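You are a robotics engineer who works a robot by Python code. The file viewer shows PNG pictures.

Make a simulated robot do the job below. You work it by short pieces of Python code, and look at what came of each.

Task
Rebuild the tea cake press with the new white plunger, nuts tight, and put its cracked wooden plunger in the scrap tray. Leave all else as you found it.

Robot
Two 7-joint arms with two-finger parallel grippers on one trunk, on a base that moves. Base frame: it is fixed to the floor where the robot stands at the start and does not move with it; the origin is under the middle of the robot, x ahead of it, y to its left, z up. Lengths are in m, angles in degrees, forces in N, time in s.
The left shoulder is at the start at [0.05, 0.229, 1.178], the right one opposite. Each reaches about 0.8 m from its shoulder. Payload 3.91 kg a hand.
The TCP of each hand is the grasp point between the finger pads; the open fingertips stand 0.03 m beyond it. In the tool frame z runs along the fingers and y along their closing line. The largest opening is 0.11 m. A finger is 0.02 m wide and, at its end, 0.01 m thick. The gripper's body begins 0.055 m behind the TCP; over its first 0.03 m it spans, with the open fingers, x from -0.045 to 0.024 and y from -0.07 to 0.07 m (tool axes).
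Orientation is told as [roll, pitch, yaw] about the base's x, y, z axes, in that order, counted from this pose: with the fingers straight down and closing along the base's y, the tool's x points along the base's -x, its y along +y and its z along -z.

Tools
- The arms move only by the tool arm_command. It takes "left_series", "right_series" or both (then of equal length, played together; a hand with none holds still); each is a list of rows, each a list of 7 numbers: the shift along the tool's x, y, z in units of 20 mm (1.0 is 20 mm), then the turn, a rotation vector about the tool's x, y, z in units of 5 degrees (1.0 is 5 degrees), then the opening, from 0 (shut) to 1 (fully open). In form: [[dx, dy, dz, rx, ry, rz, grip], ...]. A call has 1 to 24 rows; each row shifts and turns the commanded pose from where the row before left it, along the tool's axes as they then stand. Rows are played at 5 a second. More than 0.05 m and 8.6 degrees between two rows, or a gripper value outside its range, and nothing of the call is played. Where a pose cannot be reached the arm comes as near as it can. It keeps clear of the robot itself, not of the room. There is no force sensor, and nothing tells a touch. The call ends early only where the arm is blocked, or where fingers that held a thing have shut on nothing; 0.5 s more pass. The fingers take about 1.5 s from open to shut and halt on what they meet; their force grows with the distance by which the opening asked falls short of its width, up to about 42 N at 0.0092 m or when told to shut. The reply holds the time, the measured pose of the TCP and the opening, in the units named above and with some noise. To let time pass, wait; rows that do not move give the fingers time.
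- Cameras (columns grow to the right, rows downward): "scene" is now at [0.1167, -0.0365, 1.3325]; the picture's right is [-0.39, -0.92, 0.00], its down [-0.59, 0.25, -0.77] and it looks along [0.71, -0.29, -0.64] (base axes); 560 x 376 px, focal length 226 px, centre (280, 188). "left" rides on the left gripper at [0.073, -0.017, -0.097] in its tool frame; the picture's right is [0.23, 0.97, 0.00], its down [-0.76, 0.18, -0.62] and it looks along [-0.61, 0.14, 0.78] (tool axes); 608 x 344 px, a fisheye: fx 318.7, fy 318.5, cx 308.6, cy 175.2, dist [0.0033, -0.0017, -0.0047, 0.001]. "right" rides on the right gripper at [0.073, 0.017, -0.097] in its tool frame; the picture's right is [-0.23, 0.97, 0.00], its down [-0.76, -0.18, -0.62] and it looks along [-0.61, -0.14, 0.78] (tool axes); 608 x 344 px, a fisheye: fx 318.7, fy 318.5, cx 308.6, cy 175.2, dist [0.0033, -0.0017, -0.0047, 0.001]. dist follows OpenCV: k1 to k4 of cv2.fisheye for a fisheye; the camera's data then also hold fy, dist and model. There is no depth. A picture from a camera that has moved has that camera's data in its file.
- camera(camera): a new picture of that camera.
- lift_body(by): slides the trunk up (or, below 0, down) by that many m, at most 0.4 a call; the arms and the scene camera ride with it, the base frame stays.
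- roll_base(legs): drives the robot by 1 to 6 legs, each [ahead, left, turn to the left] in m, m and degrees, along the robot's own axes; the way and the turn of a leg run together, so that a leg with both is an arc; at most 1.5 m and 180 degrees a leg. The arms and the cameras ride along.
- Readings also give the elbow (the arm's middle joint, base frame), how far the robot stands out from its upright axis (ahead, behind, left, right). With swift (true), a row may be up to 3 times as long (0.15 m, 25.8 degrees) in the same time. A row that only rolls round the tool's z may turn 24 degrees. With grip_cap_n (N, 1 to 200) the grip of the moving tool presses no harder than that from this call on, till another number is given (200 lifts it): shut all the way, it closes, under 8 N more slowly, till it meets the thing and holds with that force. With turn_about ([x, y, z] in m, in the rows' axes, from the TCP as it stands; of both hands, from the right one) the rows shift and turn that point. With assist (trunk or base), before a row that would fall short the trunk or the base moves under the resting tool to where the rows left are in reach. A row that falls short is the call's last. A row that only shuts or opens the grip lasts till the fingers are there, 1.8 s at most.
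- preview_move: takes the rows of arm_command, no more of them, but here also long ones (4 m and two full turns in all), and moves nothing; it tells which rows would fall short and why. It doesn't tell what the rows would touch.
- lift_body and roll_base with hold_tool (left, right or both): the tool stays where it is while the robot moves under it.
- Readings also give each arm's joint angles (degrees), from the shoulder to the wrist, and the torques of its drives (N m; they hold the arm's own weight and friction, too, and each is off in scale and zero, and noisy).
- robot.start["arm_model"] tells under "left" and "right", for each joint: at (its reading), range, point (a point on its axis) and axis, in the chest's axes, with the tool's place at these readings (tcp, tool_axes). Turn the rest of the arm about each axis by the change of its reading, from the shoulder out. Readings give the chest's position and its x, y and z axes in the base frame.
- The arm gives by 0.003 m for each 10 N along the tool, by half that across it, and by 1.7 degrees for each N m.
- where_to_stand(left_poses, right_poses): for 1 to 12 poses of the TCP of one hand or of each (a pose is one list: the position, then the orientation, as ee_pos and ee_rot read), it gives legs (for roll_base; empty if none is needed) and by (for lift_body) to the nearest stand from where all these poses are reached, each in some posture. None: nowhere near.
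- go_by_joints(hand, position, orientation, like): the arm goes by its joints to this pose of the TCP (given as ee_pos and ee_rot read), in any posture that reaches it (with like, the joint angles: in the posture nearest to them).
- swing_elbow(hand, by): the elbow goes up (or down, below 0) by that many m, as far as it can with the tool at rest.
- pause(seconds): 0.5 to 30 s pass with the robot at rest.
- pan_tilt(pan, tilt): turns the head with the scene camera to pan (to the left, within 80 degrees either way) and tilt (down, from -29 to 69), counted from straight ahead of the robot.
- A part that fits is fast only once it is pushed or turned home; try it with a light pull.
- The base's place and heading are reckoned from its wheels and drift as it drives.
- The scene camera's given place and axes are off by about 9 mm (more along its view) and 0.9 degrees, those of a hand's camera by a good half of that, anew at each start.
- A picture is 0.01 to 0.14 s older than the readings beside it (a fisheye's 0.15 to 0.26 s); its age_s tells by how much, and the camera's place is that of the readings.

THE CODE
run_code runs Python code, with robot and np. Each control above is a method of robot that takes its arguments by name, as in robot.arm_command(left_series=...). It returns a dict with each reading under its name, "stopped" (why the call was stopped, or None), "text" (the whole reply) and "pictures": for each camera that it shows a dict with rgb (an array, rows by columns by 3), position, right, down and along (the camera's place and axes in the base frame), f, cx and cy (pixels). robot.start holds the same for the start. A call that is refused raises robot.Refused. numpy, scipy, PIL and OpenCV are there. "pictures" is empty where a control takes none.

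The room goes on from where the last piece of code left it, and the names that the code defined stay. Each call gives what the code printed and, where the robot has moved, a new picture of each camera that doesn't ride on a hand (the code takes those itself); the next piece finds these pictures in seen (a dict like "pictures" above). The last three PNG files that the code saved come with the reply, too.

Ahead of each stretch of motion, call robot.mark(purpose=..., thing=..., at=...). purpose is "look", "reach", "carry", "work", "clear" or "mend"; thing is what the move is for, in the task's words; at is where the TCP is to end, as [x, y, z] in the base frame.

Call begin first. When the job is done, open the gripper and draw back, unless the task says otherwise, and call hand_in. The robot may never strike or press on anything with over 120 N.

Request:
begin()

```text
The code runs in /workdir/runs/start0.
time: 0.0
left_ee_pos: [0.4958, 0.0306, 1.0863]
left_ee_rot: [0.0, 0.0, 0.0]
left_gripper_width: 0.11
left_joint angles: [105.8, 15.0, -95.1, 78.6, -74.9, 92.1, -116.8]
left_joint torques: [15.36, 0.38, 6.37, 0.53, -0.19, -0.06, -0.02]
left_elbow: [0.3449, 0.2898, 1.2605]
right_ee_pos: [0.3583, -0.3201, 1.1193]
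right_ee_rot: [0.1, 0.0, 0.0]
right_gripper_width: 0.1102
right_joint angles: [-11.9, 125.4, 20.7, 118.3, -56.5, 79.1, -144.8]
right_joint torques: [5.37, 5.06, 5.42, -3.77, 0.11, -0.05, -0.15]
right_elbow: [0.1061, -0.476, 1.3545]
trunk travel left (down, up): [-0.398, 0.105]
robot x, y, heading: [0.002, 0.0, -0.0]
stands out: [0.542, 0.295, 0.352, 0.552]
chest position: [-0.0, -0.0007, 1.1785]
chest axes: [[1.0, 0.0, 0.0], [0.0, 1.0, 0.0], [0.0, 0.0, 1.0]]
head pan, tilt: [-22.7, 40.1]
at 0 s; pictures: scene
```

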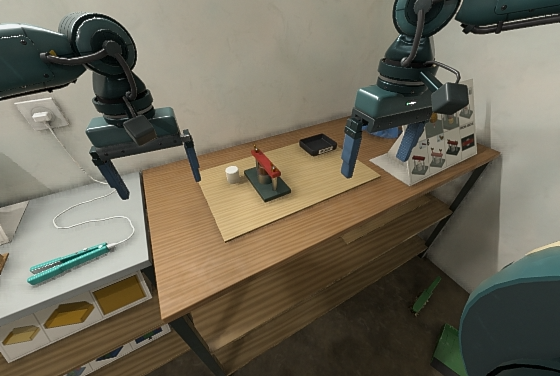

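```python
from PIL import Image
import cv2, json
print(robot.start.keys())
print(robot.start['text'])
print(robot.start['arm_model'])
def save(p,name,scale=2,crop=None):
    im=Image.fromarray(p['rgb'])
    if crop: im=im.crop(crop)
    im=im.resize((int(im.width*scale),int(im.height*scale)),Image.BICUBIC)
    im.save(name)
P={}
for c in ['scene','left','right']:
    r=robot.camera(camera=c)
    p=r['pictures'][c]; P[c]=p
    print(c,{k:v for k,v in p.items() if k!='rgb'})
    save(p,c+'0.png',2.5)
```

```text
dict_keys(['stopped', 'text', 'time', 'left_ee_pos', 'left_ee_rot', 'left_gripper_width', 'left_joint angles', 'left_joint torques', 'left_elbow', 'right_ee_pos', 'right_ee_rot', 'right_gripper_width', 'right_joint angles', 'right_joint torques', 'right_elbow', 'trunk travel left (down, up)', 'robot x, y, heading', 'stands out', 'chest position', 'chest axes', 'head pan, tilt', 'pictures', 'arm_model'])
time: 0.0
left_ee_pos: [0.4958, 0.0306, 1.0863]
left_ee_rot: [0.0, 0.0, 0.0]
left_gripper_width: 0.11
left_joint angles: [105.8, 15.0, -95.1, 78.6, -74.9, 92.1, -116.8]
left_joint torques: [15.36, 0.38, 6.37, 0.53, -0.19, -0.06, -0.02]
left_elbow: [0.3449, 0.2898, 1.2605]
right_ee_pos: [0.3583, -0.3201, 1.1193]
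right_ee_rot: [0.1, 0.0, 0.0]
right_gripper_width: 0.1102
right_joint angles: [-11.9, 125.4, 20.7, 118.3, -56.5, 79.1, -144.8]
right_joint torques: [5.37, 5.06, 5.42, -3.77, 0.11, -0.05, -0.15]
right_elbow: [0.1061, -0.476, 1.3545]
trunk travel left (down, up): [-0.398, 0.105]
robot x, y, heading: [0.002, 0.0, -0.0]
stands out: [0.542, 0.295, 0.352, 0.552]
chest position: [-0.0, -0.0007, 1.1785]
chest axes: [[1.0, 0.0, 0.0], [0.0, 1.0, 0.0], [0.0, 0.0, 1.0]]
head pan, tilt: [-22.7, 40.1]
{'left': {'at': [105.79, 14.95, -95.09, 78.55, -74.87, 92.12, -116.8], 'range': [[-66.0, 170.0], [-23.0, 147.0], [-147.0, 147.0], [2.0, 144.0], [-164.0, 164.0], [-115.0, 115.0], [-172.0, 172.0]], 'point': [[0.05, 0.1646, 0.0], [0.05, 0.229, 0.0], [0.1365, 0.253, 0.0245], [0.3436, 0.2897, 0.0812], [0.404, 0.213, 0.09], [0.496, 0.031, 0.0975], [0.496, 0.031, 0.0425]], 'axis': [[0.0, -1.0, 0.0], [-0.2721, 0.0, 0.9623], [-0.9297, -0.258, -0.2629], [0.249, 0.0858, -0.9647], [-0.4506, 0.892, -0.037], [0.8926, 0.4509, -0.0001], [0.0, 0.0, 1.0]], 'slides': [False, False, False, False, False, False, False], 'tcp': [0.496, 0.031, -0.0925], 'tool_axes': [[-1.0, -0.0001, 0.0], [-0.0001, 1.0, 0.0], [0.0, 0.0, -1.0]]}, 'right': {'at': [-11.89, 125.4, 20.72, 118.27, -56.52, 79.05, -144.76], 'range': [[-66.0, 170.0], [-23.0, 147.0], [-147.0, 147.0], [2.0, 144.0], [-164.0, 164.0], [-115.0, 115.0], [-172.0, 172.0]], 'point': [[0.05, -0.1646, 0.0], [0.05, -0.229, 0.0], [0.0611, -0.3048, 0.0527], [0.1065, -0.4776, 0.1775], [0.1948, -0.4356, 0.1701], [0.3584, -0.3201, 0.1314], [0.3584, -0.32, 0.0764]], 'axis': [[0.0, -1.0, 0.0], [-0.9785, 0.0, 0.206], [0.1193, -0.8152, 0.5668], [-0.1891, 0.5418, 0.819], [0.8019, 0.5665, -0.1896], [-0.577, 0.8168, 0.0001], [0.0002, 0.0003, -1.0]], 'slides': [False, False, False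, False, False, False, False], 'tcp': [0.3584, -0.32, -0.0586], 'tool_axes': [[-1.0, 0.0001, -0.0002], [0.0001, 1.0, 0.0003], [0.0002, 0.0003, -1.0]]}}
scene {'position': array([ 0.1167, -0.0365,  1.3325]), 'right': array([-0.3851, -0.9229,  0.    ]), 'down': array([-0.5943,  0.248 , -0.765 ]), 'along': array([ 0.706 , -0.2946, -0.644 ]), 'f': 225.6, 'cx': 280.0, 'cy': 188.0, 'age_s': 0.03}
left {'position': array([0.4209, 0.0123, 1.1827]), 'right': array([-0.2274,  0.9738, -0.0012]), 'down': array([0.7615, 0.1786, 0.6231]), 'along': array([ 0.607 ,  0.1408, -0.7822]), 'f': 318.7, 'cx': 308.6, 'cy': 175.2, 'fy': 318.5, 'dist': array([ 0.0033, -0.0017, -0.0047,  0.001 ]), 'model': 'fisheye', 'age_s': 0.221}
right {'position': array([ 0.2837, -0.3022,  1.2172]), 'right': array([2.256e-01, 9.742e-01, 1.000e-04]), 'down': array([ 0.7618, -0.1764,  0.6234]), 'along': array([ 0.6074, -0.1405, -0.7819]), 'f': 318.7, 'cx': 308.6, 'cy': 175.2, 'fy': 318.5, 'dist': array([ 0.0033, -0.0017, -0.0047,  0.001 ]), 'model': 'fisheye', 'age_s': 0.243}
at 0 s; pictures: scene0.png, left0.png, right0.png
```

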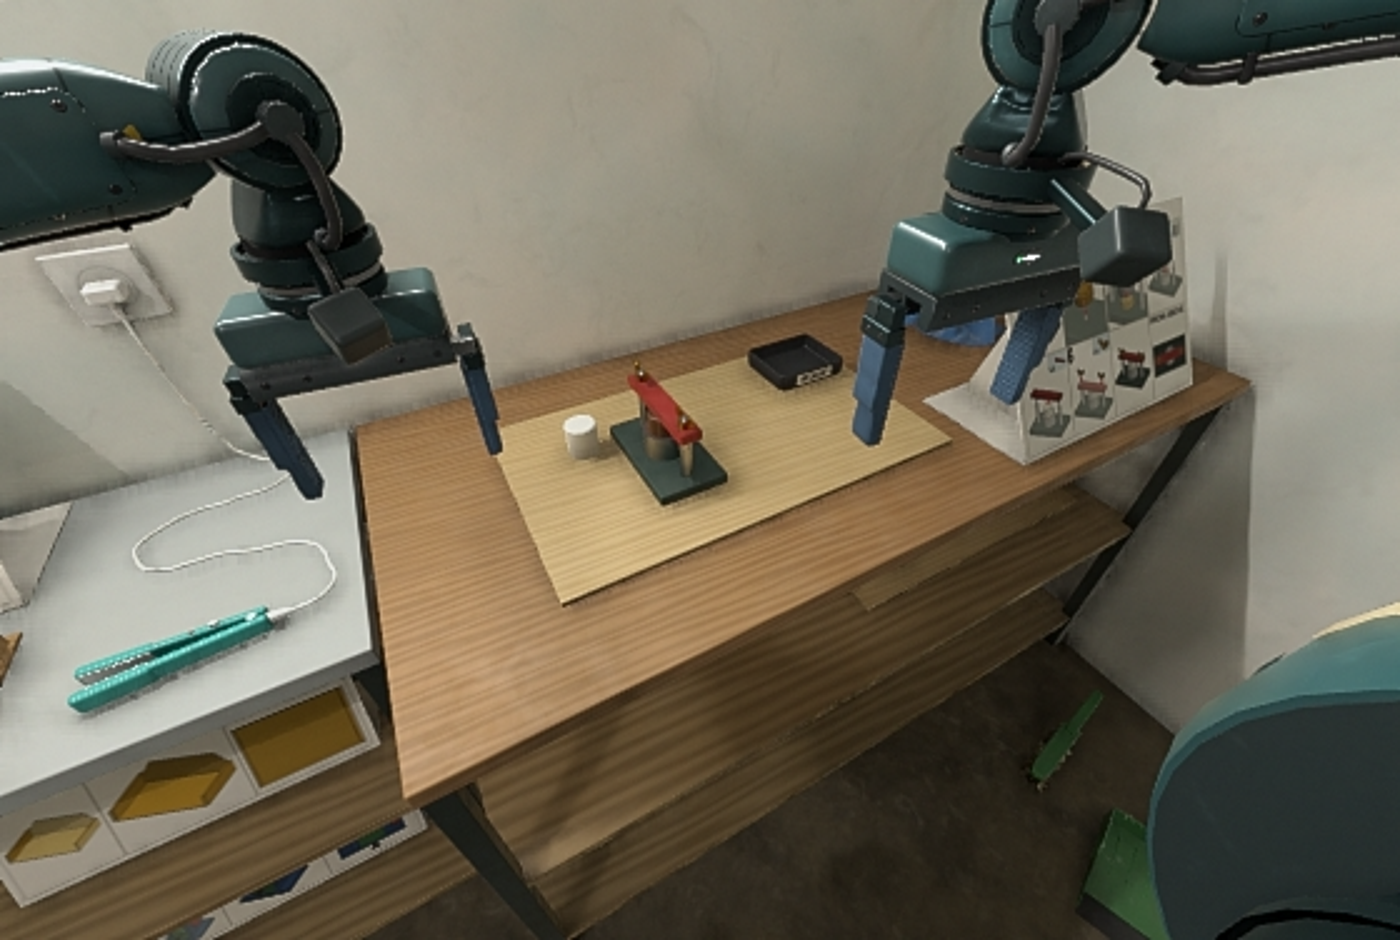

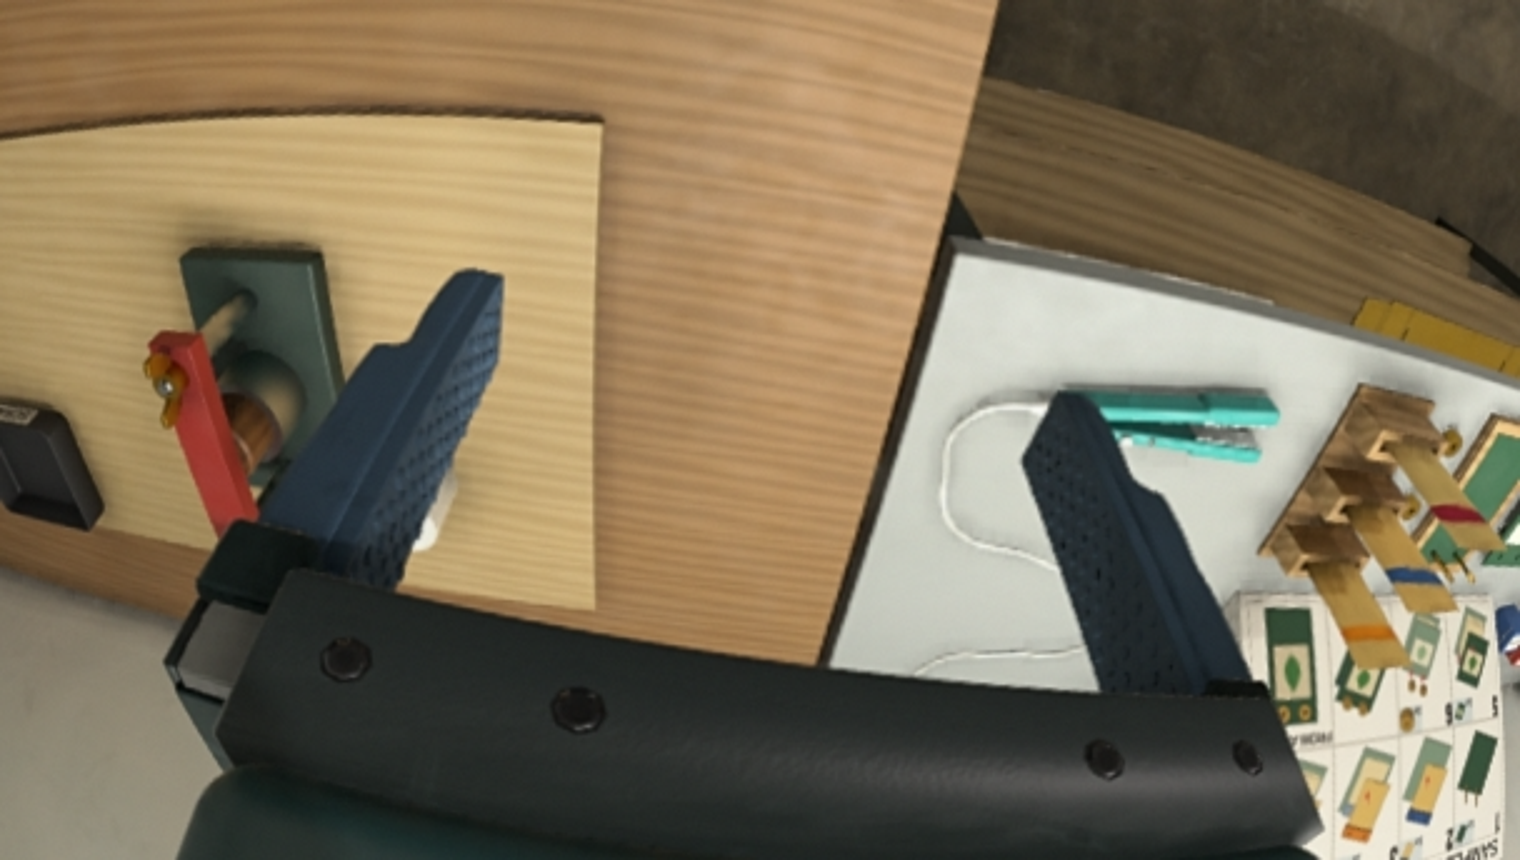

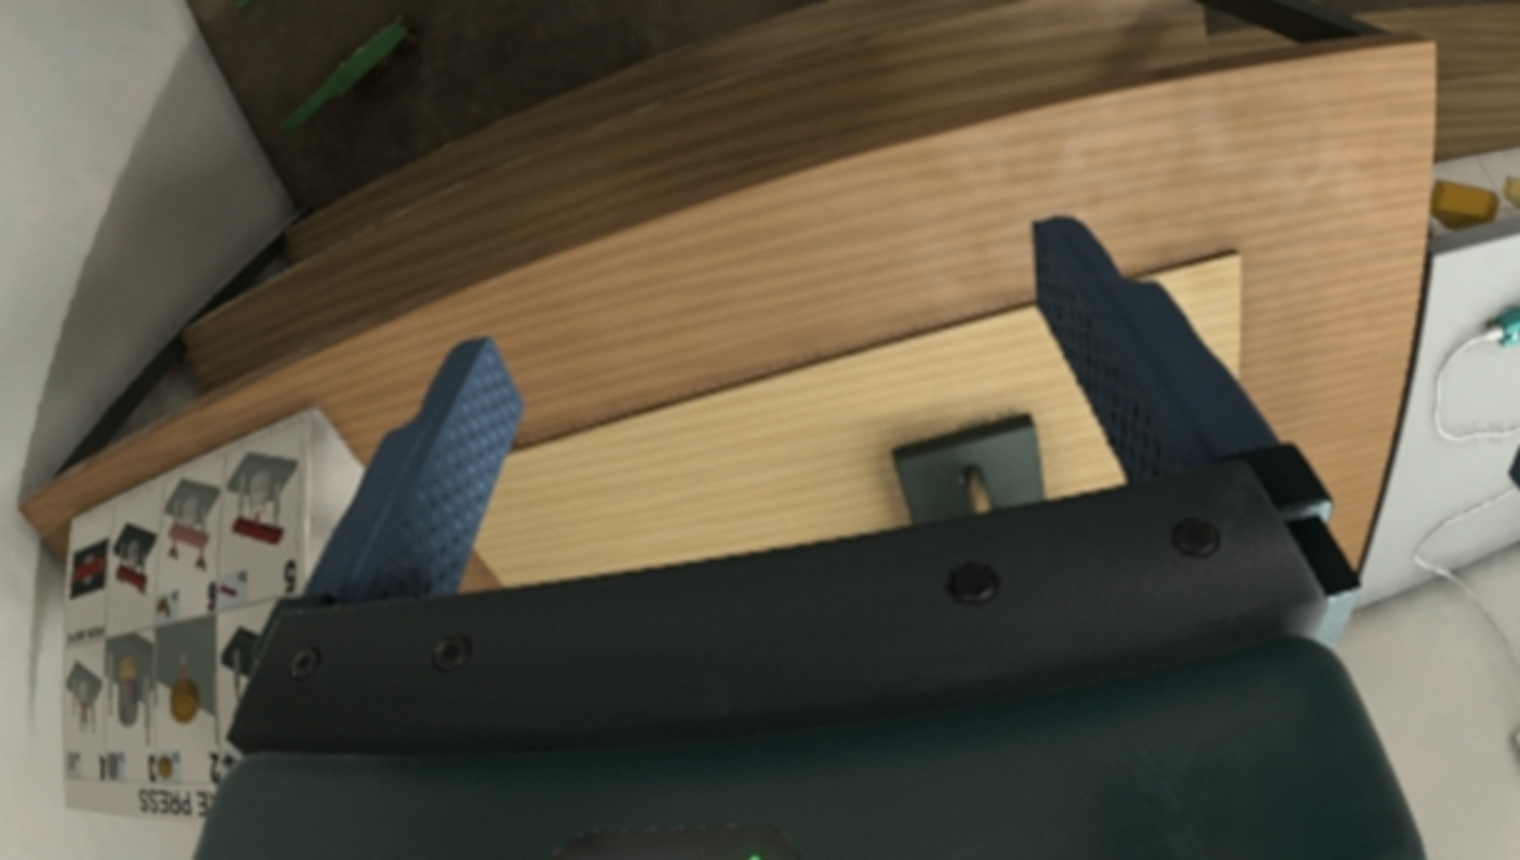

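```python
def grab(c,n=4):
    ims=[]
    for i in range(n):
        r=robot.camera(camera=c); p=r['pictures'][c]; ims.append(p['rgb'].astype(float))
    p=dict(p); p['rgb']=np.clip(np.mean(ims,0),0,255).astype(np.uint8)
    p['r']={k:v for k,v in r.items() if k not in('pictures','text')}
    return p
def crop(p,name,box,scale,rot=0):
    im=Image.fromarray(p['rgb']).crop(box)
    im=im.resize((int(im.width*scale),int(im.height*scale)),Image.LANCZOS)
    if rot: im=im.rotate(rot,expand=True)
    im.save(name)
S0=grab('scene');L0=grab('left');R0=grab('right')
print(S0['r']['time'],R0['r']['time'])
crop(S0,'a.png',(210,120,350,220),9)
crop(L0,'b.png',(20,80,200,240),6)
crop(R0,'c.png',(10,150,150,340),6,180)
```

```text
Traceback (most recent call last):
  File "code2", line 15, in <module>
    print(S0['r']['time'],R0['r']['time'])
          ~~~~~~~^^^^^^^^
KeyError: 'time'
at 0 s; pictures: none, as the robot has not moved
```

```python
print(S0['r'])
crop(S0,'a.png',(210,120,350,220),9)
crop(L0,'b.png',(20,80,200,240),6)
crop(R0,'c.png',(10,150,150,340),6,180)
```

```text
{'stopped': None, 'taken': ''}
at 0 s; pictures: a.png, b.png, c.png
```

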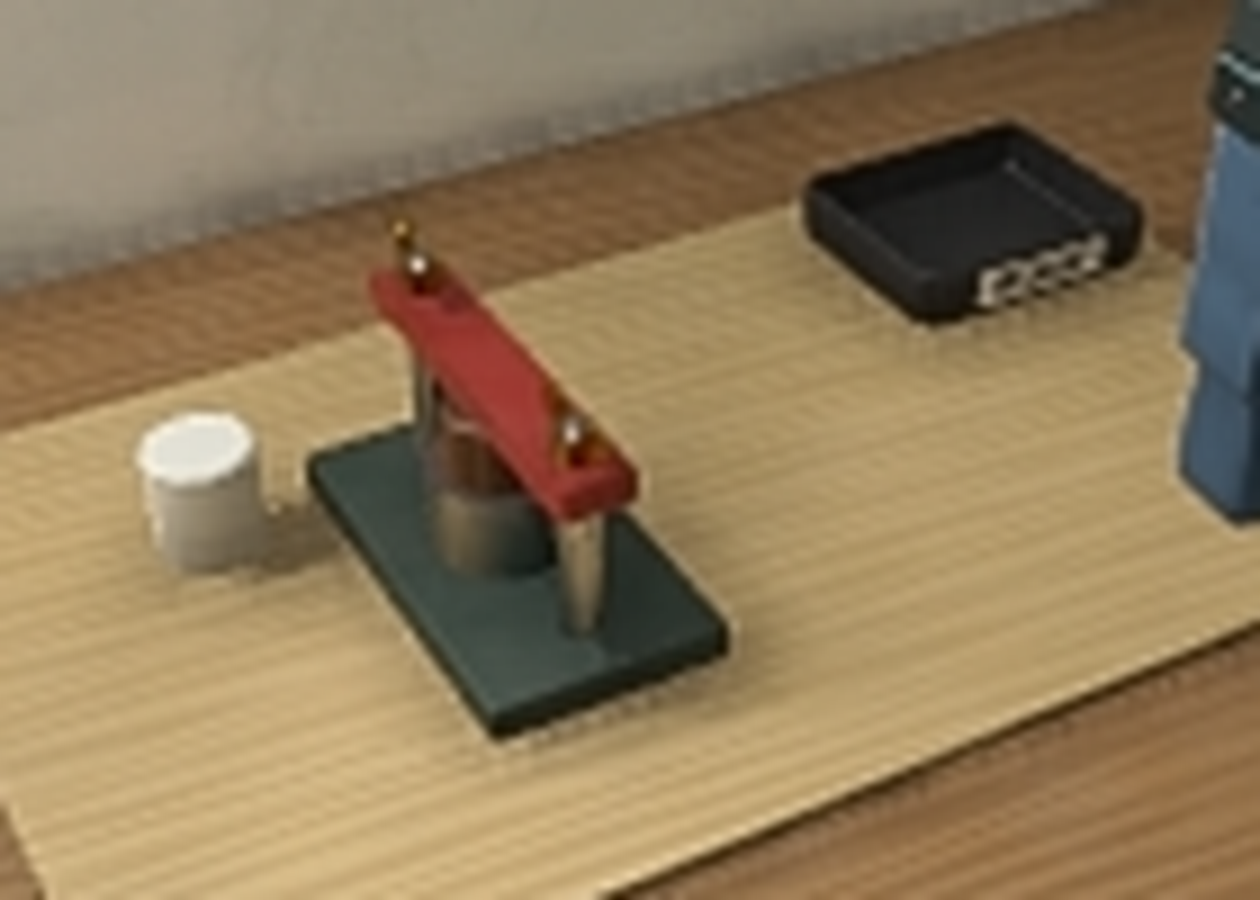

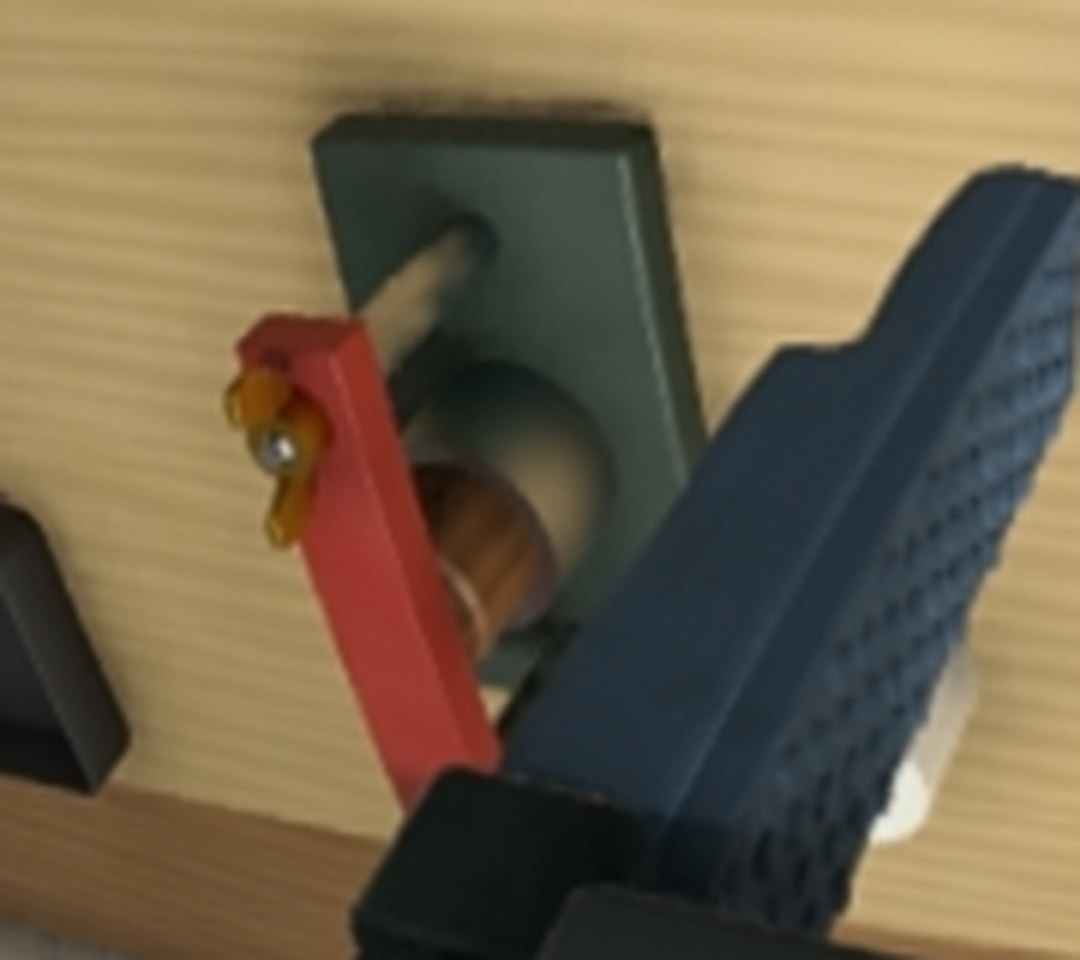

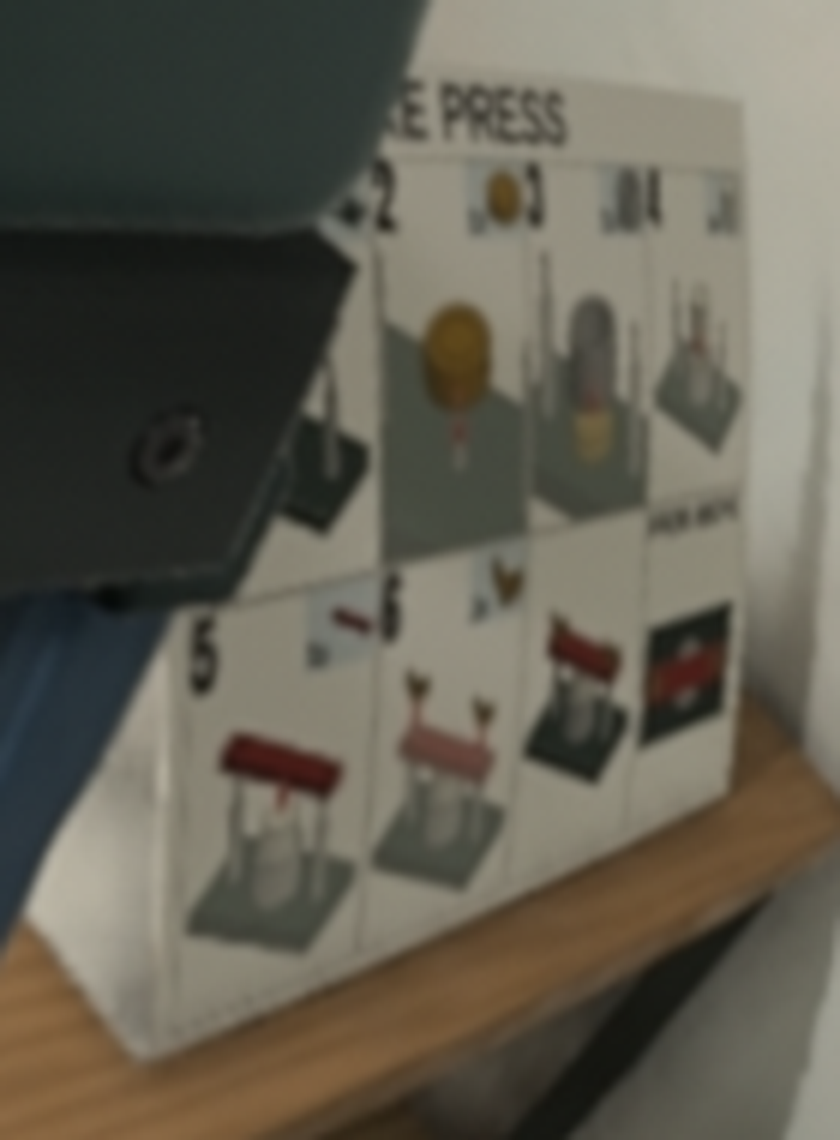

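```python
from scipy.spatial.transform import Rotation as Rot
from scipy.optimize import least_squares
np.set_printoptions(precision=4,suppress=True,linewidth=150)
def ray(p,u,v):
    x=(u-p['cx'])/p['f']; y=(v-p['cy'])/p.get('fy',p['f'])
    if p.get('model')=='fisheye':
        td=np.hypot(x,y); k=p['dist']; t=td
        for _ in range(10):
            t=td/(1+k[0]*t**2+k[1]*t**4+k[2]*t**6+k[3]*t**8)
        s=np.sin(t)/max(td,1e-9); d=np.array([x*s,y*s,np.cos(t)])
    else:
        d=np.array([x,y,1.]); d/=np.linalg.norm(d)
    return np.array(p['position']), d[0]*np.array(p['right'])+d[1]*np.array(p['down'])+d[2]*np.array(p['along'])
def proj(p,X):
    X=np.atleast_2d(X)-np.array(p['position'])
    x=X@p['right'];y=X@p['down'];z=X@p['along']
    if p.get('model')=='fisheye':
        r=np.hypot(x,y); t=np.arctan2(r,z); k=p['dist']
        td=t*(1+k[0]*t**2+k[1]*t**4+k[2]*t**6+k[3]*t**8); s=td/np.maximum(r,1e-12)
        return np.c_[p['cx']+p['f']*x*s,p['cy']+p['fy']*y*s]
    return np.c_[p['cx']+p['f']*x/z,p['cy']+p['f']*y/z]
def onz(p,u,v,z):
    o,d=ray(p,u,v); return o+d*(z-o[2])/d[2]
def tri(*obs):
    A=np.zeros((3,3));b=np.zeros(3);rs=[]
    for p,u,v in obs:
        o,d=ray(p,u,v);d=d/np.linalg.norm(d);M=np.eye(3)-np.outer(d,d);A+=M;b+=M@o;rs.append((o,M))
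    X=np.linalg.solve(A,b)
    return X,[round(float(np.linalg.norm(M@(X-o))),4) for o,M in rs]
def sa(x,y): return (S0,210+x/9,120+y/9)
def lb(x,y): return (L0,20+x/6,80+y/6)
def f(p,x,y): return (p,x/2.5,y/2.5)
print('near stud',tri(sa(572,428),lb(277,450)))
print('base near-left top',tri(sa(497,715),lb(622,157),f(R0,1032,425)))
print('base near-right top',tri(sa(728,625),lb(316,146),f(R0,893,455)))
print('mat corner',tri(f(S0,563,601),f(L0,603,123),f(R0,1240,253)))
print('table corner',tri(f(S0,405,797),f(R0,1435,42)))
print('mat far corner',tri(f(S0,487,428),f(L0,595,608)))
print('bar near left top',tri(sa(560,490),lb(332,355)))
print('bar near right top',tri(sa(637,468),lb(238,350)))
print('card near corner',tri(f(S0,1026,464),f(R0,313,408)))
```

```text
near stud (array([ 0.6633, -0.242 ,  0.9221]), [0.0025, 0.0025])
base near-left top (array([ 0.6383, -0.2029,  0.8155]), [0.0064, 0.0048, 0.0111])
base near-right top (array([ 0.6461, -0.2997,  0.8169]), [0.0096, 0.0056, 0.0148])
mat corner (array([ 0.5419, -0.0453,  0.7946]), [0.0061, 0.0033, 0.0093])
table corner (array([0.4006, 0.1316, 0.7751]), [0.0043, 0.0043])
mat far corner (array([ 0.8221, -0.0085,  0.8701]), [0.0001, 0.0001])
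bar near left top (array([ 0.645 , -0.2299,  0.9109]), [0.0028, 0.0028])
bar near right top (array([ 0.652 , -0.2618,  0.9066]), [0.0028, 0.0028])
card near corner (array([ 0.4538, -0.6069,  0.8955]), [0.0007, 0.0007])
at 0 s; pictures: none, as the robot has not moved
```

```python
for n,(x,y) in dict(tFL=(405,797),tFR=(1250,382),tBL=(357,430),tmid=(860,575),matFL=(563,601),matFR=(951,438),card=(1026,464),cardR=(1193,387),cardB=(924,400)).items():
    print(n,onz(*f(S0,x,y),0.797))
for n,(x,y) in dict(a=(1435,42),b=(800,168),c=(22,505)).items():
    print(n,onz(*f(R0,x,y),0.797))
print('far stud',onz(*sa(417,265),0.922))
print('white top',onz(*sa(197,448),0.85),'white bottom front',onz(*sa(205,575),0.80))
for xy in [(803,190),(1012,120),(1143,207),(932,280)]: print('tray',onz(*sa(*xy),0.82))
for poses in ([[0.663,-0.242,0.93,0,0,0],[0.79,-0.235,0.93,0,0,0]],[[0.663,-0.242,0.93,0,0,0],[0.79,-0.235,0.93,0,0,0],[0.79,-0.235,1.0,0,0,0],[0.78,-0.13,0.84,0,0,0],[0.79,-0.53,0.85,0,0,0]]):
    print(robot.where_to_stand(right_poses=poses))
```

```text
tFL [0.3938 0.1269 0.797 ]
tFR [ 0.5486 -1.2953  0.797 ]
tBL [1.0087 0.1897 0.797 ]
tmid [ 0.4477 -0.3839  0.797 ]
matFL [ 0.5478 -0.0449  0.797 ]
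matFR [ 0.6234 -0.6779  0.797 ]
card [ 0.5291 -0.7361  0.797 ]
cardR [ 0.577  -1.1831  0.797 ]
cardB [ 0.728  -0.7113  0.797 ]
a [0.391  0.1068 0.797 ]
b [ 0.4293 -0.3198  0.797 ]
c [ 0.5162 -1.1999  0.797 ]
far stud [ 0.7949 -0.2286  0.922 ]
white top [ 0.8096 -0.1341  0.85  ] white bottom front [ 0.7907 -0.126   0.8   ]
tray [ 0.9586 -0.4854  0.82  ]
tray [ 0.9856 -0.6269  0.82  ]
tray [ 0.8752 -0.6385  0.82  ]
tray [ 0.8534 -0.5031  0.82  ]
{'stopped': None, 'text': 'legs: [[0.075, -0.075, 0.0], [0.0, 0.0, 60.0]]\nby: 0.0', 'legs': [[0.075, -0.075, 0.0], [0.0, 0.0, 60.0]], 'by': 0.0, 'pictures': {}}
{'stopped': None, 'text': 'legs: [[0.075, -0.225, 0.0], [0.0, 0.0, 60.0]]\nby: -0.1', 'legs': [[0.075, -0.225, 0.0], [0.0, 0.0, 60.0]], 'by': -0.1, 'pictures': {}}
at 0 s; pictures: scene
```

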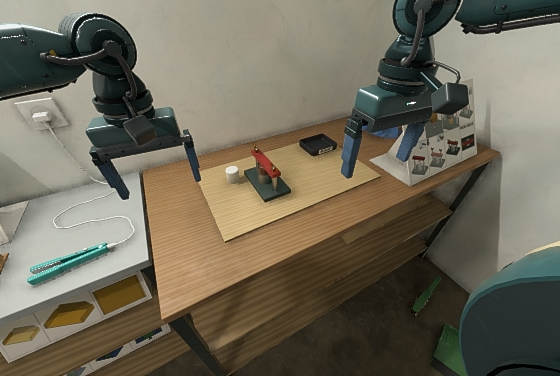

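```python
for n,(x,y) in dict(brush1=(1035,785),brush2=(1100,692),pan1=(1080,895),pan2=(1115,812),leg=(560,935),legR=(1058,645)).items():
    print(n,onz(*f(S0,x,y),0.0))
AM=robot.start['arm_model']
def fk(hand,q,full=False):
    m=AM[hand]; R=np.eye(3); t=np.zeros(3); pts=[]
    for i in range(7):
        a=np.array(m['axis'][i]);a=a/np.linalg.norm(a);p=np.array(m['point'][i])
        pts.append(R@p+t)
        Ri=Rot.from_rotvec(a*np.radians(q[i]-m['at'][i])).as_matrix()
        t=t+R@(p-Ri@p); R=R@Ri
    tcp=R@np.array(m['tcp'])+t; Rt=R@np.array(m['tool_axes']).T
    return (tcp,Rt,pts) if full else (tcp,Rt)
R00=np.diag([-1.,1,-1])
def Rrpy(r): return Rot.from_euler('xyz',r,degrees=True).as_matrix()@R00
def rpy(R): return Rot.from_matrix(R@R00).as_euler('xyz',degrees=True)
for e in [2,10,20,30,40,50,60]:
    q=list(AM['right']['at']);q[3]=e
    t,R,pts=fk('right',q,True);print(e,np.linalg.norm(pts[5]-pts[1]))
T={'near':(0.663,-0.242,0.935),'far':(0.795,-0.229,0.935),'white':(0.81,-0.134,0.86),'tray':(0.90,-0.555,0.86),'barpark':(0.74,-0.36,0.835)}
for hd in [30,36,42,50,60]:
  for by in [-0.1,-0.15,-0.2,-0.25]:
    bx=0.405-0.1*by-0.335
    c,s=np.cos(np.radians(hd)),np.sin(np.radians(hd))
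    sh=np.array([bx+0.05*c+0.229*s,by+0.05*s-0.229*c,1.12]); sl=np.array([bx+0.05*c-0.229*s,by+0.05*s+0.229*c,1.12])
    print(hd,by,round(bx,3),{k:round(float(np.linalg.norm(np.array(v)+[0,0,0.19]-sh)),3) for k,v in T.items()},'left',round(float(np.linalg.norm(np.array([0.65,-0.21,0.83])-sl)),3))
```

```text
brush1 [ 0.2975 -0.9125  0.    ]
brush2 [ 0.3972 -1.237   0.    ]
pan1 [ 0.1153 -0.833   0.    ]
pan2 [ 0.1916 -1.0267  0.    ]
leg [0.4424 0.1088 0.    ]
legR [ 0.5357 -1.2512  0.    ]
2 0.6105802340901763
10 0.6111419475517357
20 0.6076592748788332
30 0.5995532192846617
40 0.5868855252814801
50 0.5697526897317723
60 0.5482852358593843
30 -0.1 0.08 {'near': 0.426, 'far': 0.559, 'white': 0.593, 'tray': 0.723, 'barpark': 0.518} left 0.779
30 -0.15 0.085 {'near': 0.428, 'far': 0.56, 'white': 0.602, 'tray': 0.7, 'barpark': 0.508} left 0.754
30 -0.2 0.09 {'near': 0.435, 'far': 0.566, 'white': 0.615, 'tray': 0.681, 'barpark': 0.501} left 0.733
30 -0.25 0.095 {'near': 0.449, 'far': 0.576, 'white': 0.632, 'tray': 0.664, 'barpark': 0.5} left 0.714
36 -0.1 0.08 {'near': 0.408, 'far': 0.541, 'white': 0.572, 'tray': 0.714, 'barpark': 0.505} left 0.794
36 -0.15 0.085 {'near': 0.408, 'far': 0.54, 'white': 0.58, 'tray': 0.69, 'barpark': 0.492} left 0.771
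36 -0.2 0.09 {'near': 0.414, 'far': 0.545, 'white': 0.593, 'tray': 0.669, 'barpark': 0.484} left 0.75
36 -0.25 0.095 {'near': 0.426, 'far': 0.554, 'white': 0.609, 'tray': 0.651, 'barpark': 0.482} left 0.732
42 -0.1 0.08 {'near': 0.393, 'far': 0.525, 'white': 0.554, 'tray': 0.709, 'barpark': 0.495} left 0.808
42 -0.15 0.085 {'near': 0.39, 'far': 0.523, 'white': 0.56, 'tray': 0.683, 'barpark': 0.48} left 0.786
42 -0.2 0.09 {'near': 0.394, 'far': 0.526, 'white': 0.571, 'tray': 0.661, 'barpark': 0.47} left 0.766
42 -0.25 0.095 {'near': 0.404, 'far': 0.533, 'white': 0.587, 'tray': 0.641, 'barpark': 0.465} left 0.749
50 -0.1 0.08 {'near': 0.377, 'far': 0.508, 'white': 0.532, 'tray': 0.707, 'barpark': 0.486} left 0.825
50 -0.15 0.085 {'near': 0.371, 'far': 0.503, 'white': 0.537, 'tray': 0.679, 'barpark': 0.468} left 0.804
50 -0.2 0.09 {'near': 0.372, 'far': 0.504, 'white': 0.546, 'tray': 0.655, 'barpark': 0.455} left 0.785
50 -0.25 0.095 {'near': 0.379, 'far': 0.509, 'white': 0.559, 'tray': 0.633, 'barpark': 0.448} left 0.77
60 -0.1 0.08 {'near': 0.367, 'far': 0.495, 'white': 0.513, 'tray': 0.713, 'barpark': 0.485} left 0.842
60 -0.15 0.085 {'near': 0.355, 'far': 0.487, 'white': 0.514, 'tray': 0.683, 'barpark': 0.463} left 0.823
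60 -0.2 0.09 {'near': 0.351, 'far': 0.484, 'white': 0.52, 'tray': 0.655, 'barpark': 0.446} left 0.806
60 -0.25 0.095 {'near': 0.354, 'far': 0.486, 'white': 0.531, 'tray': 0.631, 'barpark': 0.434} left 0.793
at 0 s; pictures: none, as the robot has not moved
```

```python
RP=[[0.663,-0.242,0.935,0,0,0],[0.795,-0.229,0.935,0,0,0],[0.795,-0.229,0.98,0,0,0],[0.81,-0.134,0.86,0,0,0]]
print(robot.where_to_stand(right_poses=RP)['text'])
print(robot.where_to_stand(right_poses=RP,left_poses=[[0.65,-0.21,0.83,0,-50,-30]])['text'])
for x in [0.66,0.7,0.74,0.78,0.82]:
    print(x,robot.where_to_stand(right_poses=[[x,-0.53,1.0,0,0,0]],left_poses=[[x,-0.07,1.0,0,0,0]])['text'])
```

```text
legs: [[0.075, -0.075, 0.0], [0.0, 0.0, 60.0]]
by: 0.0
legs: None
by: None
0.66 legs: [[0.075, -0.3, 0.0]]
by: 0.0
0.7 legs: [[0.075, -0.3, 0.0]]
by: 0.0
0.74 legs: None
by: None
0.78 legs: None
by: None
0.82 legs: None
by: None
at 0 s; pictures: scene
```

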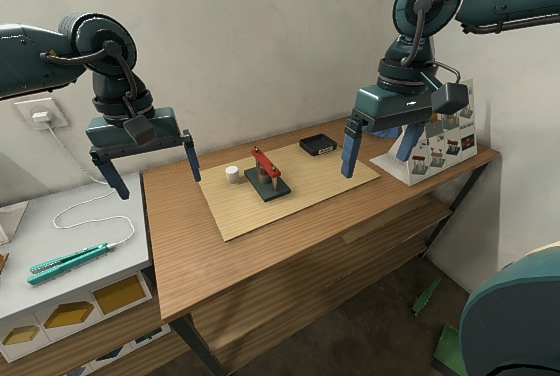

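```python
robot.mark(purpose="look",thing="floor between the base and the table",at=[0.358,-0.32,1.119])
r=robot.pan_tilt(pan=-40,tilt=62)
print(r['text'])
S1=grab('scene'); save(S1,'a.png',2.5)
```

```text
time: 1.2
left_ee_pos: [0.4957, 0.0306, 1.0863]
left_ee_rot: [0.0, 0.0, 0.0]
left_gripper_width: 0.11
left_joint angles: [105.8, 15.0, -95.1, 78.6, -74.9, 92.1, -116.8]
left_joint torques: [15.87, 0.52, 6.31, -0.17, -0.2, -0.08, 0.04]
left_elbow: [0.3449, 0.2898, 1.2605]
right_ee_pos: [0.3583, -0.3201, 1.1193]
right_ee_rot: [0.1, 0.0, 0.0]
right_gripper_width: 0.1102
right_joint angles: [-11.9, 125.4, 20.7, 118.3, -56.5, 79.0, -144.8]
right_joint torques: [5.39, 5.06, 5.46, -3.67, 0.14, -0.06, -0.16]
right_elbow: [0.1061, -0.476, 1.3545]
trunk travel left (down, up): [-0.398, 0.105]
robot x, y, heading: [0.002, 0.0, -0.0]
stands out: [0.542, 0.295, 0.352, 0.552]
chest position: [-0.0, -0.0007, 1.1785]
chest axes: [[1.0, 0.0, 0.0], [0.0, 1.0, 0.0], [0.0, 0.0, 1.0]]
head pan, tilt: [-40.0, 62.0]
at 1 s; pictures: scene, a.png
```

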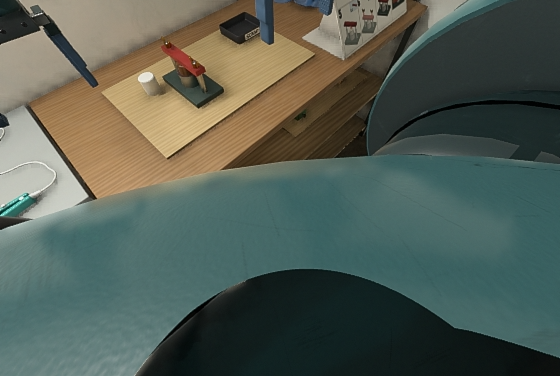

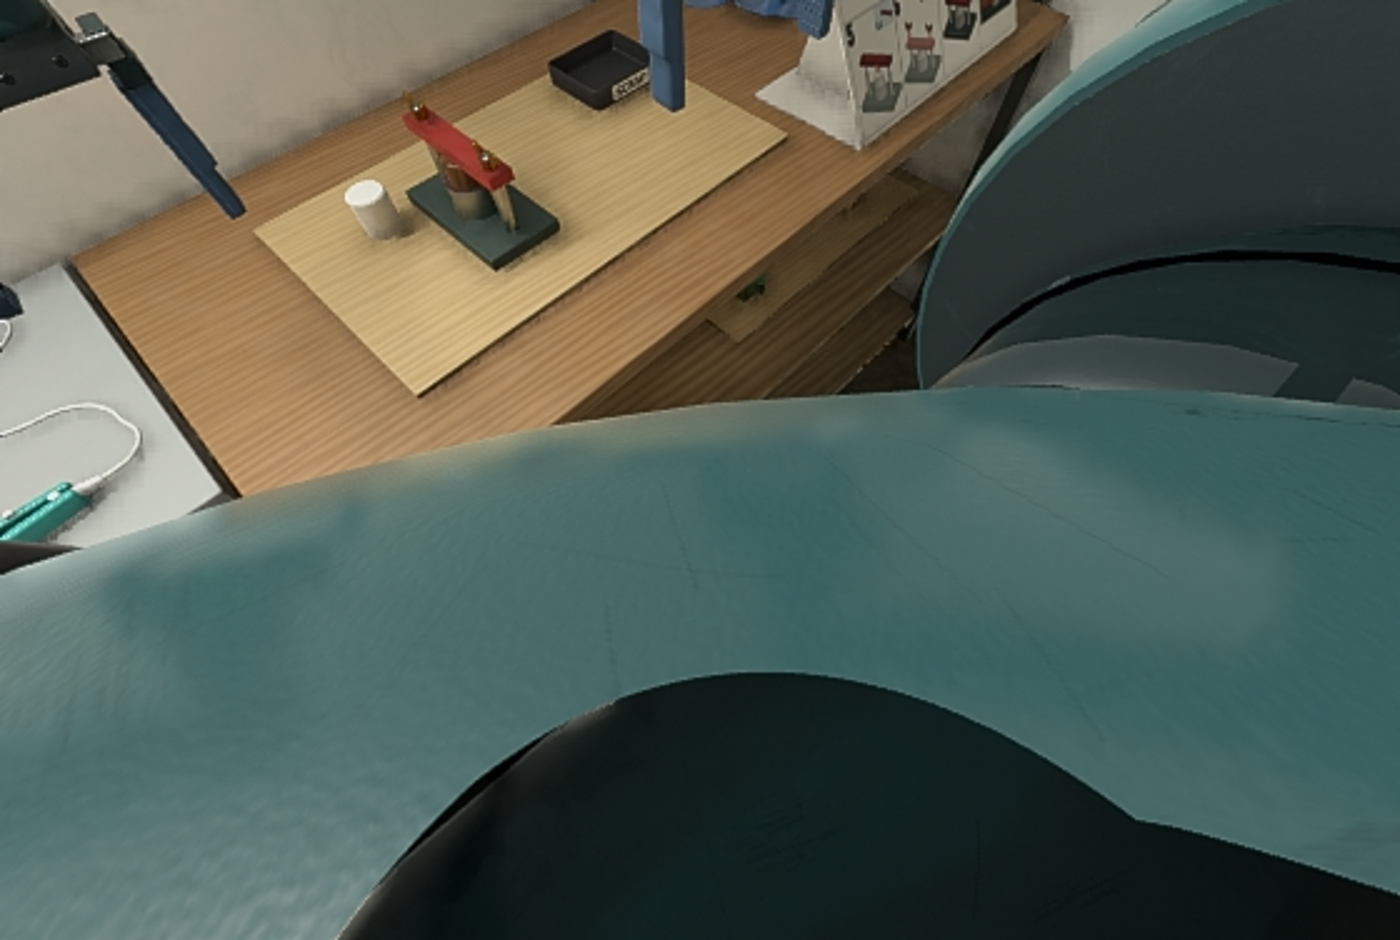

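```python
th=np.radians(42); V=np.array([[np.sin(th),-(1-np.cos(th))],[1-np.cos(th),np.sin(th)]])/th
al=np.linalg.solve(V,[0.084,-0.21]);print(al)
robot.mark(purpose="reach",thing="tea cake press",at=[0.565,-0.208,1.119])
r=robot.roll_base(legs=[[float(al[0]),float(al[1]),42.0]])
print(r['text'])
r=robot.pan_tilt(pan=-48,tilt=35)
ST=r
S2=grab('scene');R2=grab('right');L2=grab('left')
save(S2,'a.png',2.5);save(R2,'b.png',2.5)
```

```text
[ 0.0032 -0.2313]
time: 3.9
left_ee_pos: [0.425, 0.1512, 1.0858]
left_ee_rot: [0.0, 0.0, 42.8]
left_gripper_width: 0.11
left_joint angles: [105.8, 15.0, -95.1, 78.6, -74.9, 92.1, -116.8]
left_joint torques: [15.52, -0.2, 6.16, 0.0, -0.14, -0.06, 0.0]
left_elbow: [0.1371, 0.2376, 1.2562]
right_ee_pos: [0.5627, -0.2002, 1.1197]
right_ee_rot: [0.0, 0.0, 42.7]
right_gripper_width: 0.1102
right_joint angles: [-11.9, 125.4, 20.7, 118.3, -56.5, 79.1, -144.8]
right_joint torques: [5.71, 4.68, 5.2, -3.37, 0.08, -0.07, -0.11]
right_elbow: [0.4866, -0.4856, 1.3544]
trunk travel left (down, up): [-0.398, 0.105]
robot x, y, heading: [0.0816, -0.2102, 42.8]
stands out: [0.542, 0.295, 0.353, 0.552]
chest position: [0.0835, -0.2094, 1.1781]
chest axes: [[0.7334, 0.6798, 0.0], [-0.6798, 0.7334, -0.0004], [-0.0003, 0.0003, 1.0]]
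head pan, tilt: [-40.0, 62.0]
at 5 s; pictures: scene, a.png, b.png
```

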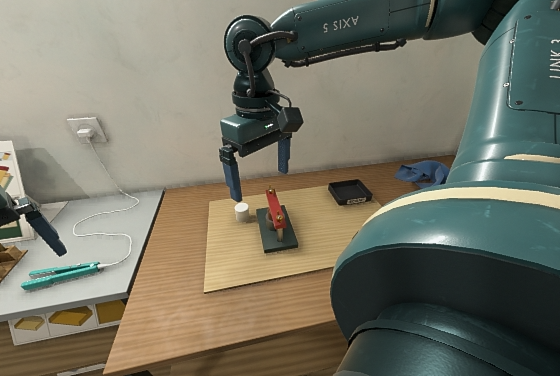

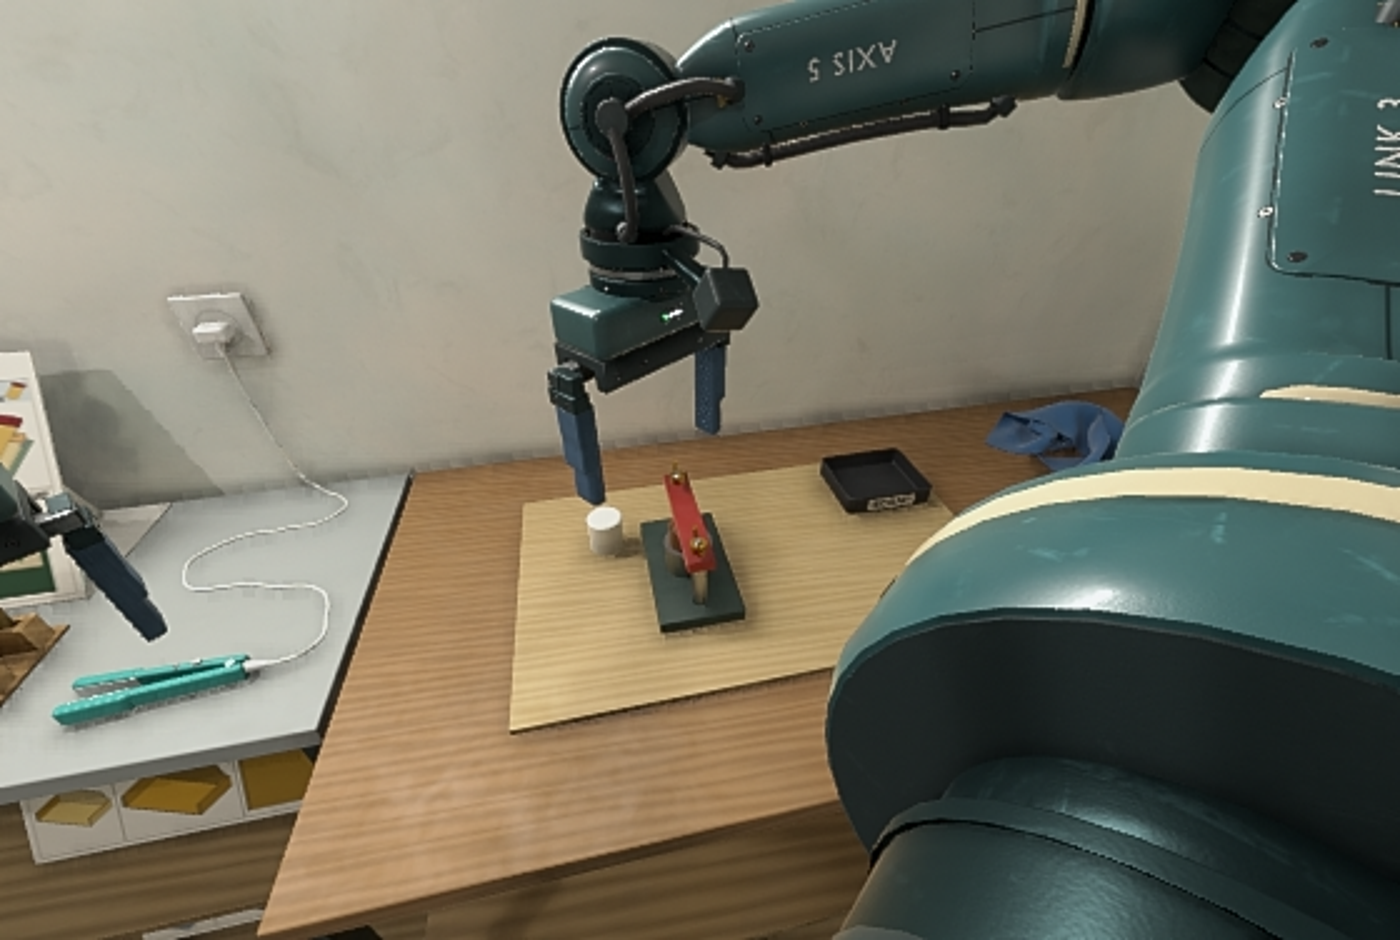

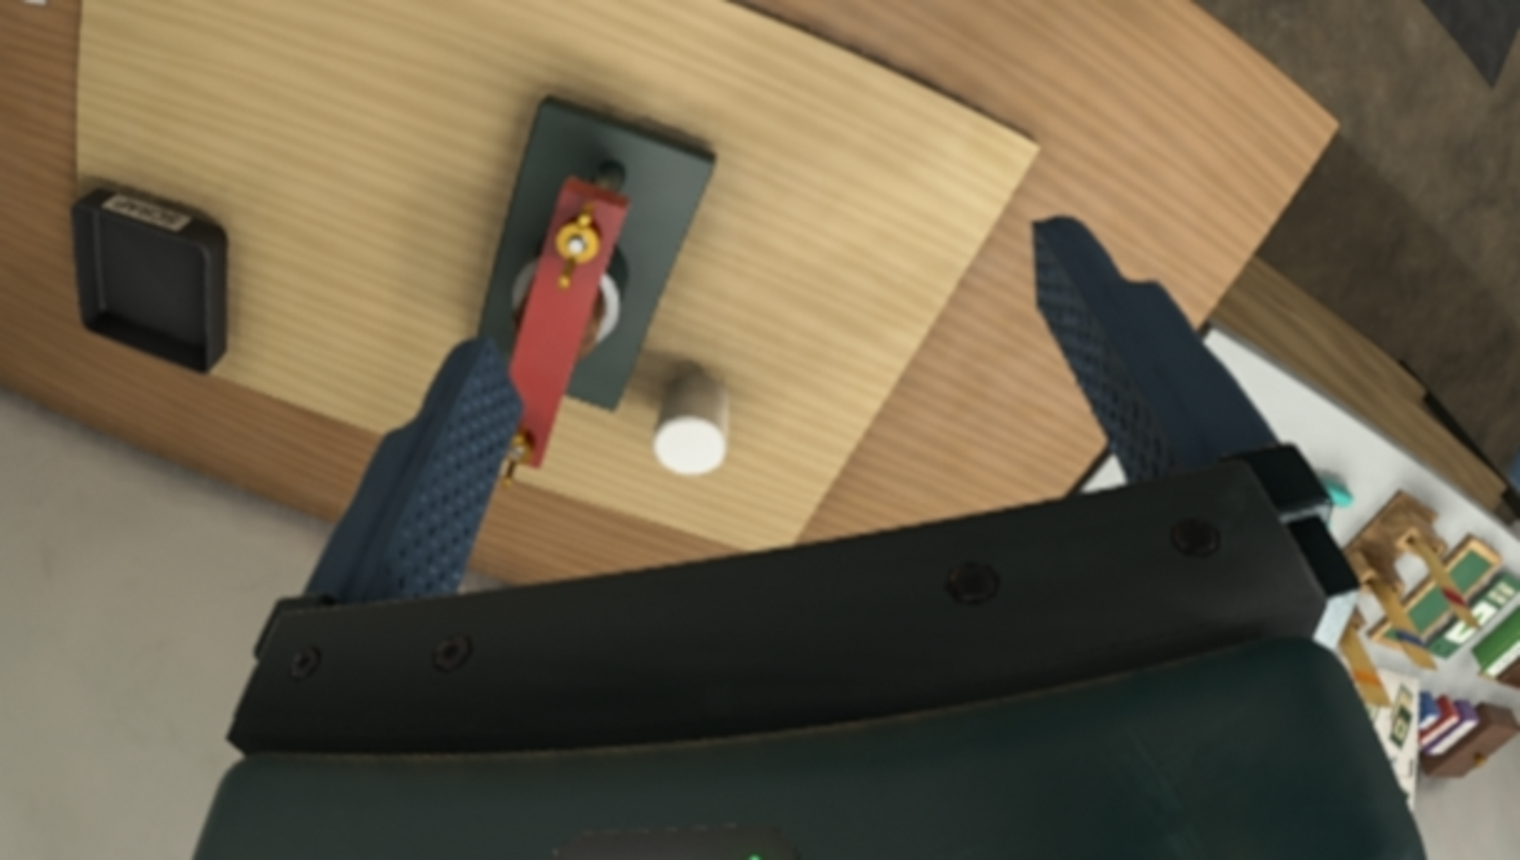

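```python
crop(R2,'a.png',(180,30,310,200),7)
crop(S2,'b.png',(225,175,315,260),12)
save(L2,'c.png',2)
print({k:v for k,v in R2.items() if k!='rgb'})
print(ST['right_ee_pos'],ST['right_ee_rot'])
```

```text
{'position': array([ 0.4976, -0.2372,  1.2175]), 'right': array([-0.4958,  0.8684,  0.0006]), 'down': array([0.6796, 0.3875, 0.6228]), 'along': array([ 0.5406,  0.3092, -0.7824]), 'f': 318.7, 'cx': 308.6, 'cy': 175.2, 'fy': 318.5, 'dist': array([ 0.0033, -0.0017, -0.0047,  0.001 ]), 'model': 'fisheye', 'age_s': 0.249, 'r': {'stopped': None, 'taken': ''}}
[0.5631, -0.2006, 1.1196] [0.0, 0.0, 42.7]
at 5 s; pictures: a.png, b.png, c.png
```

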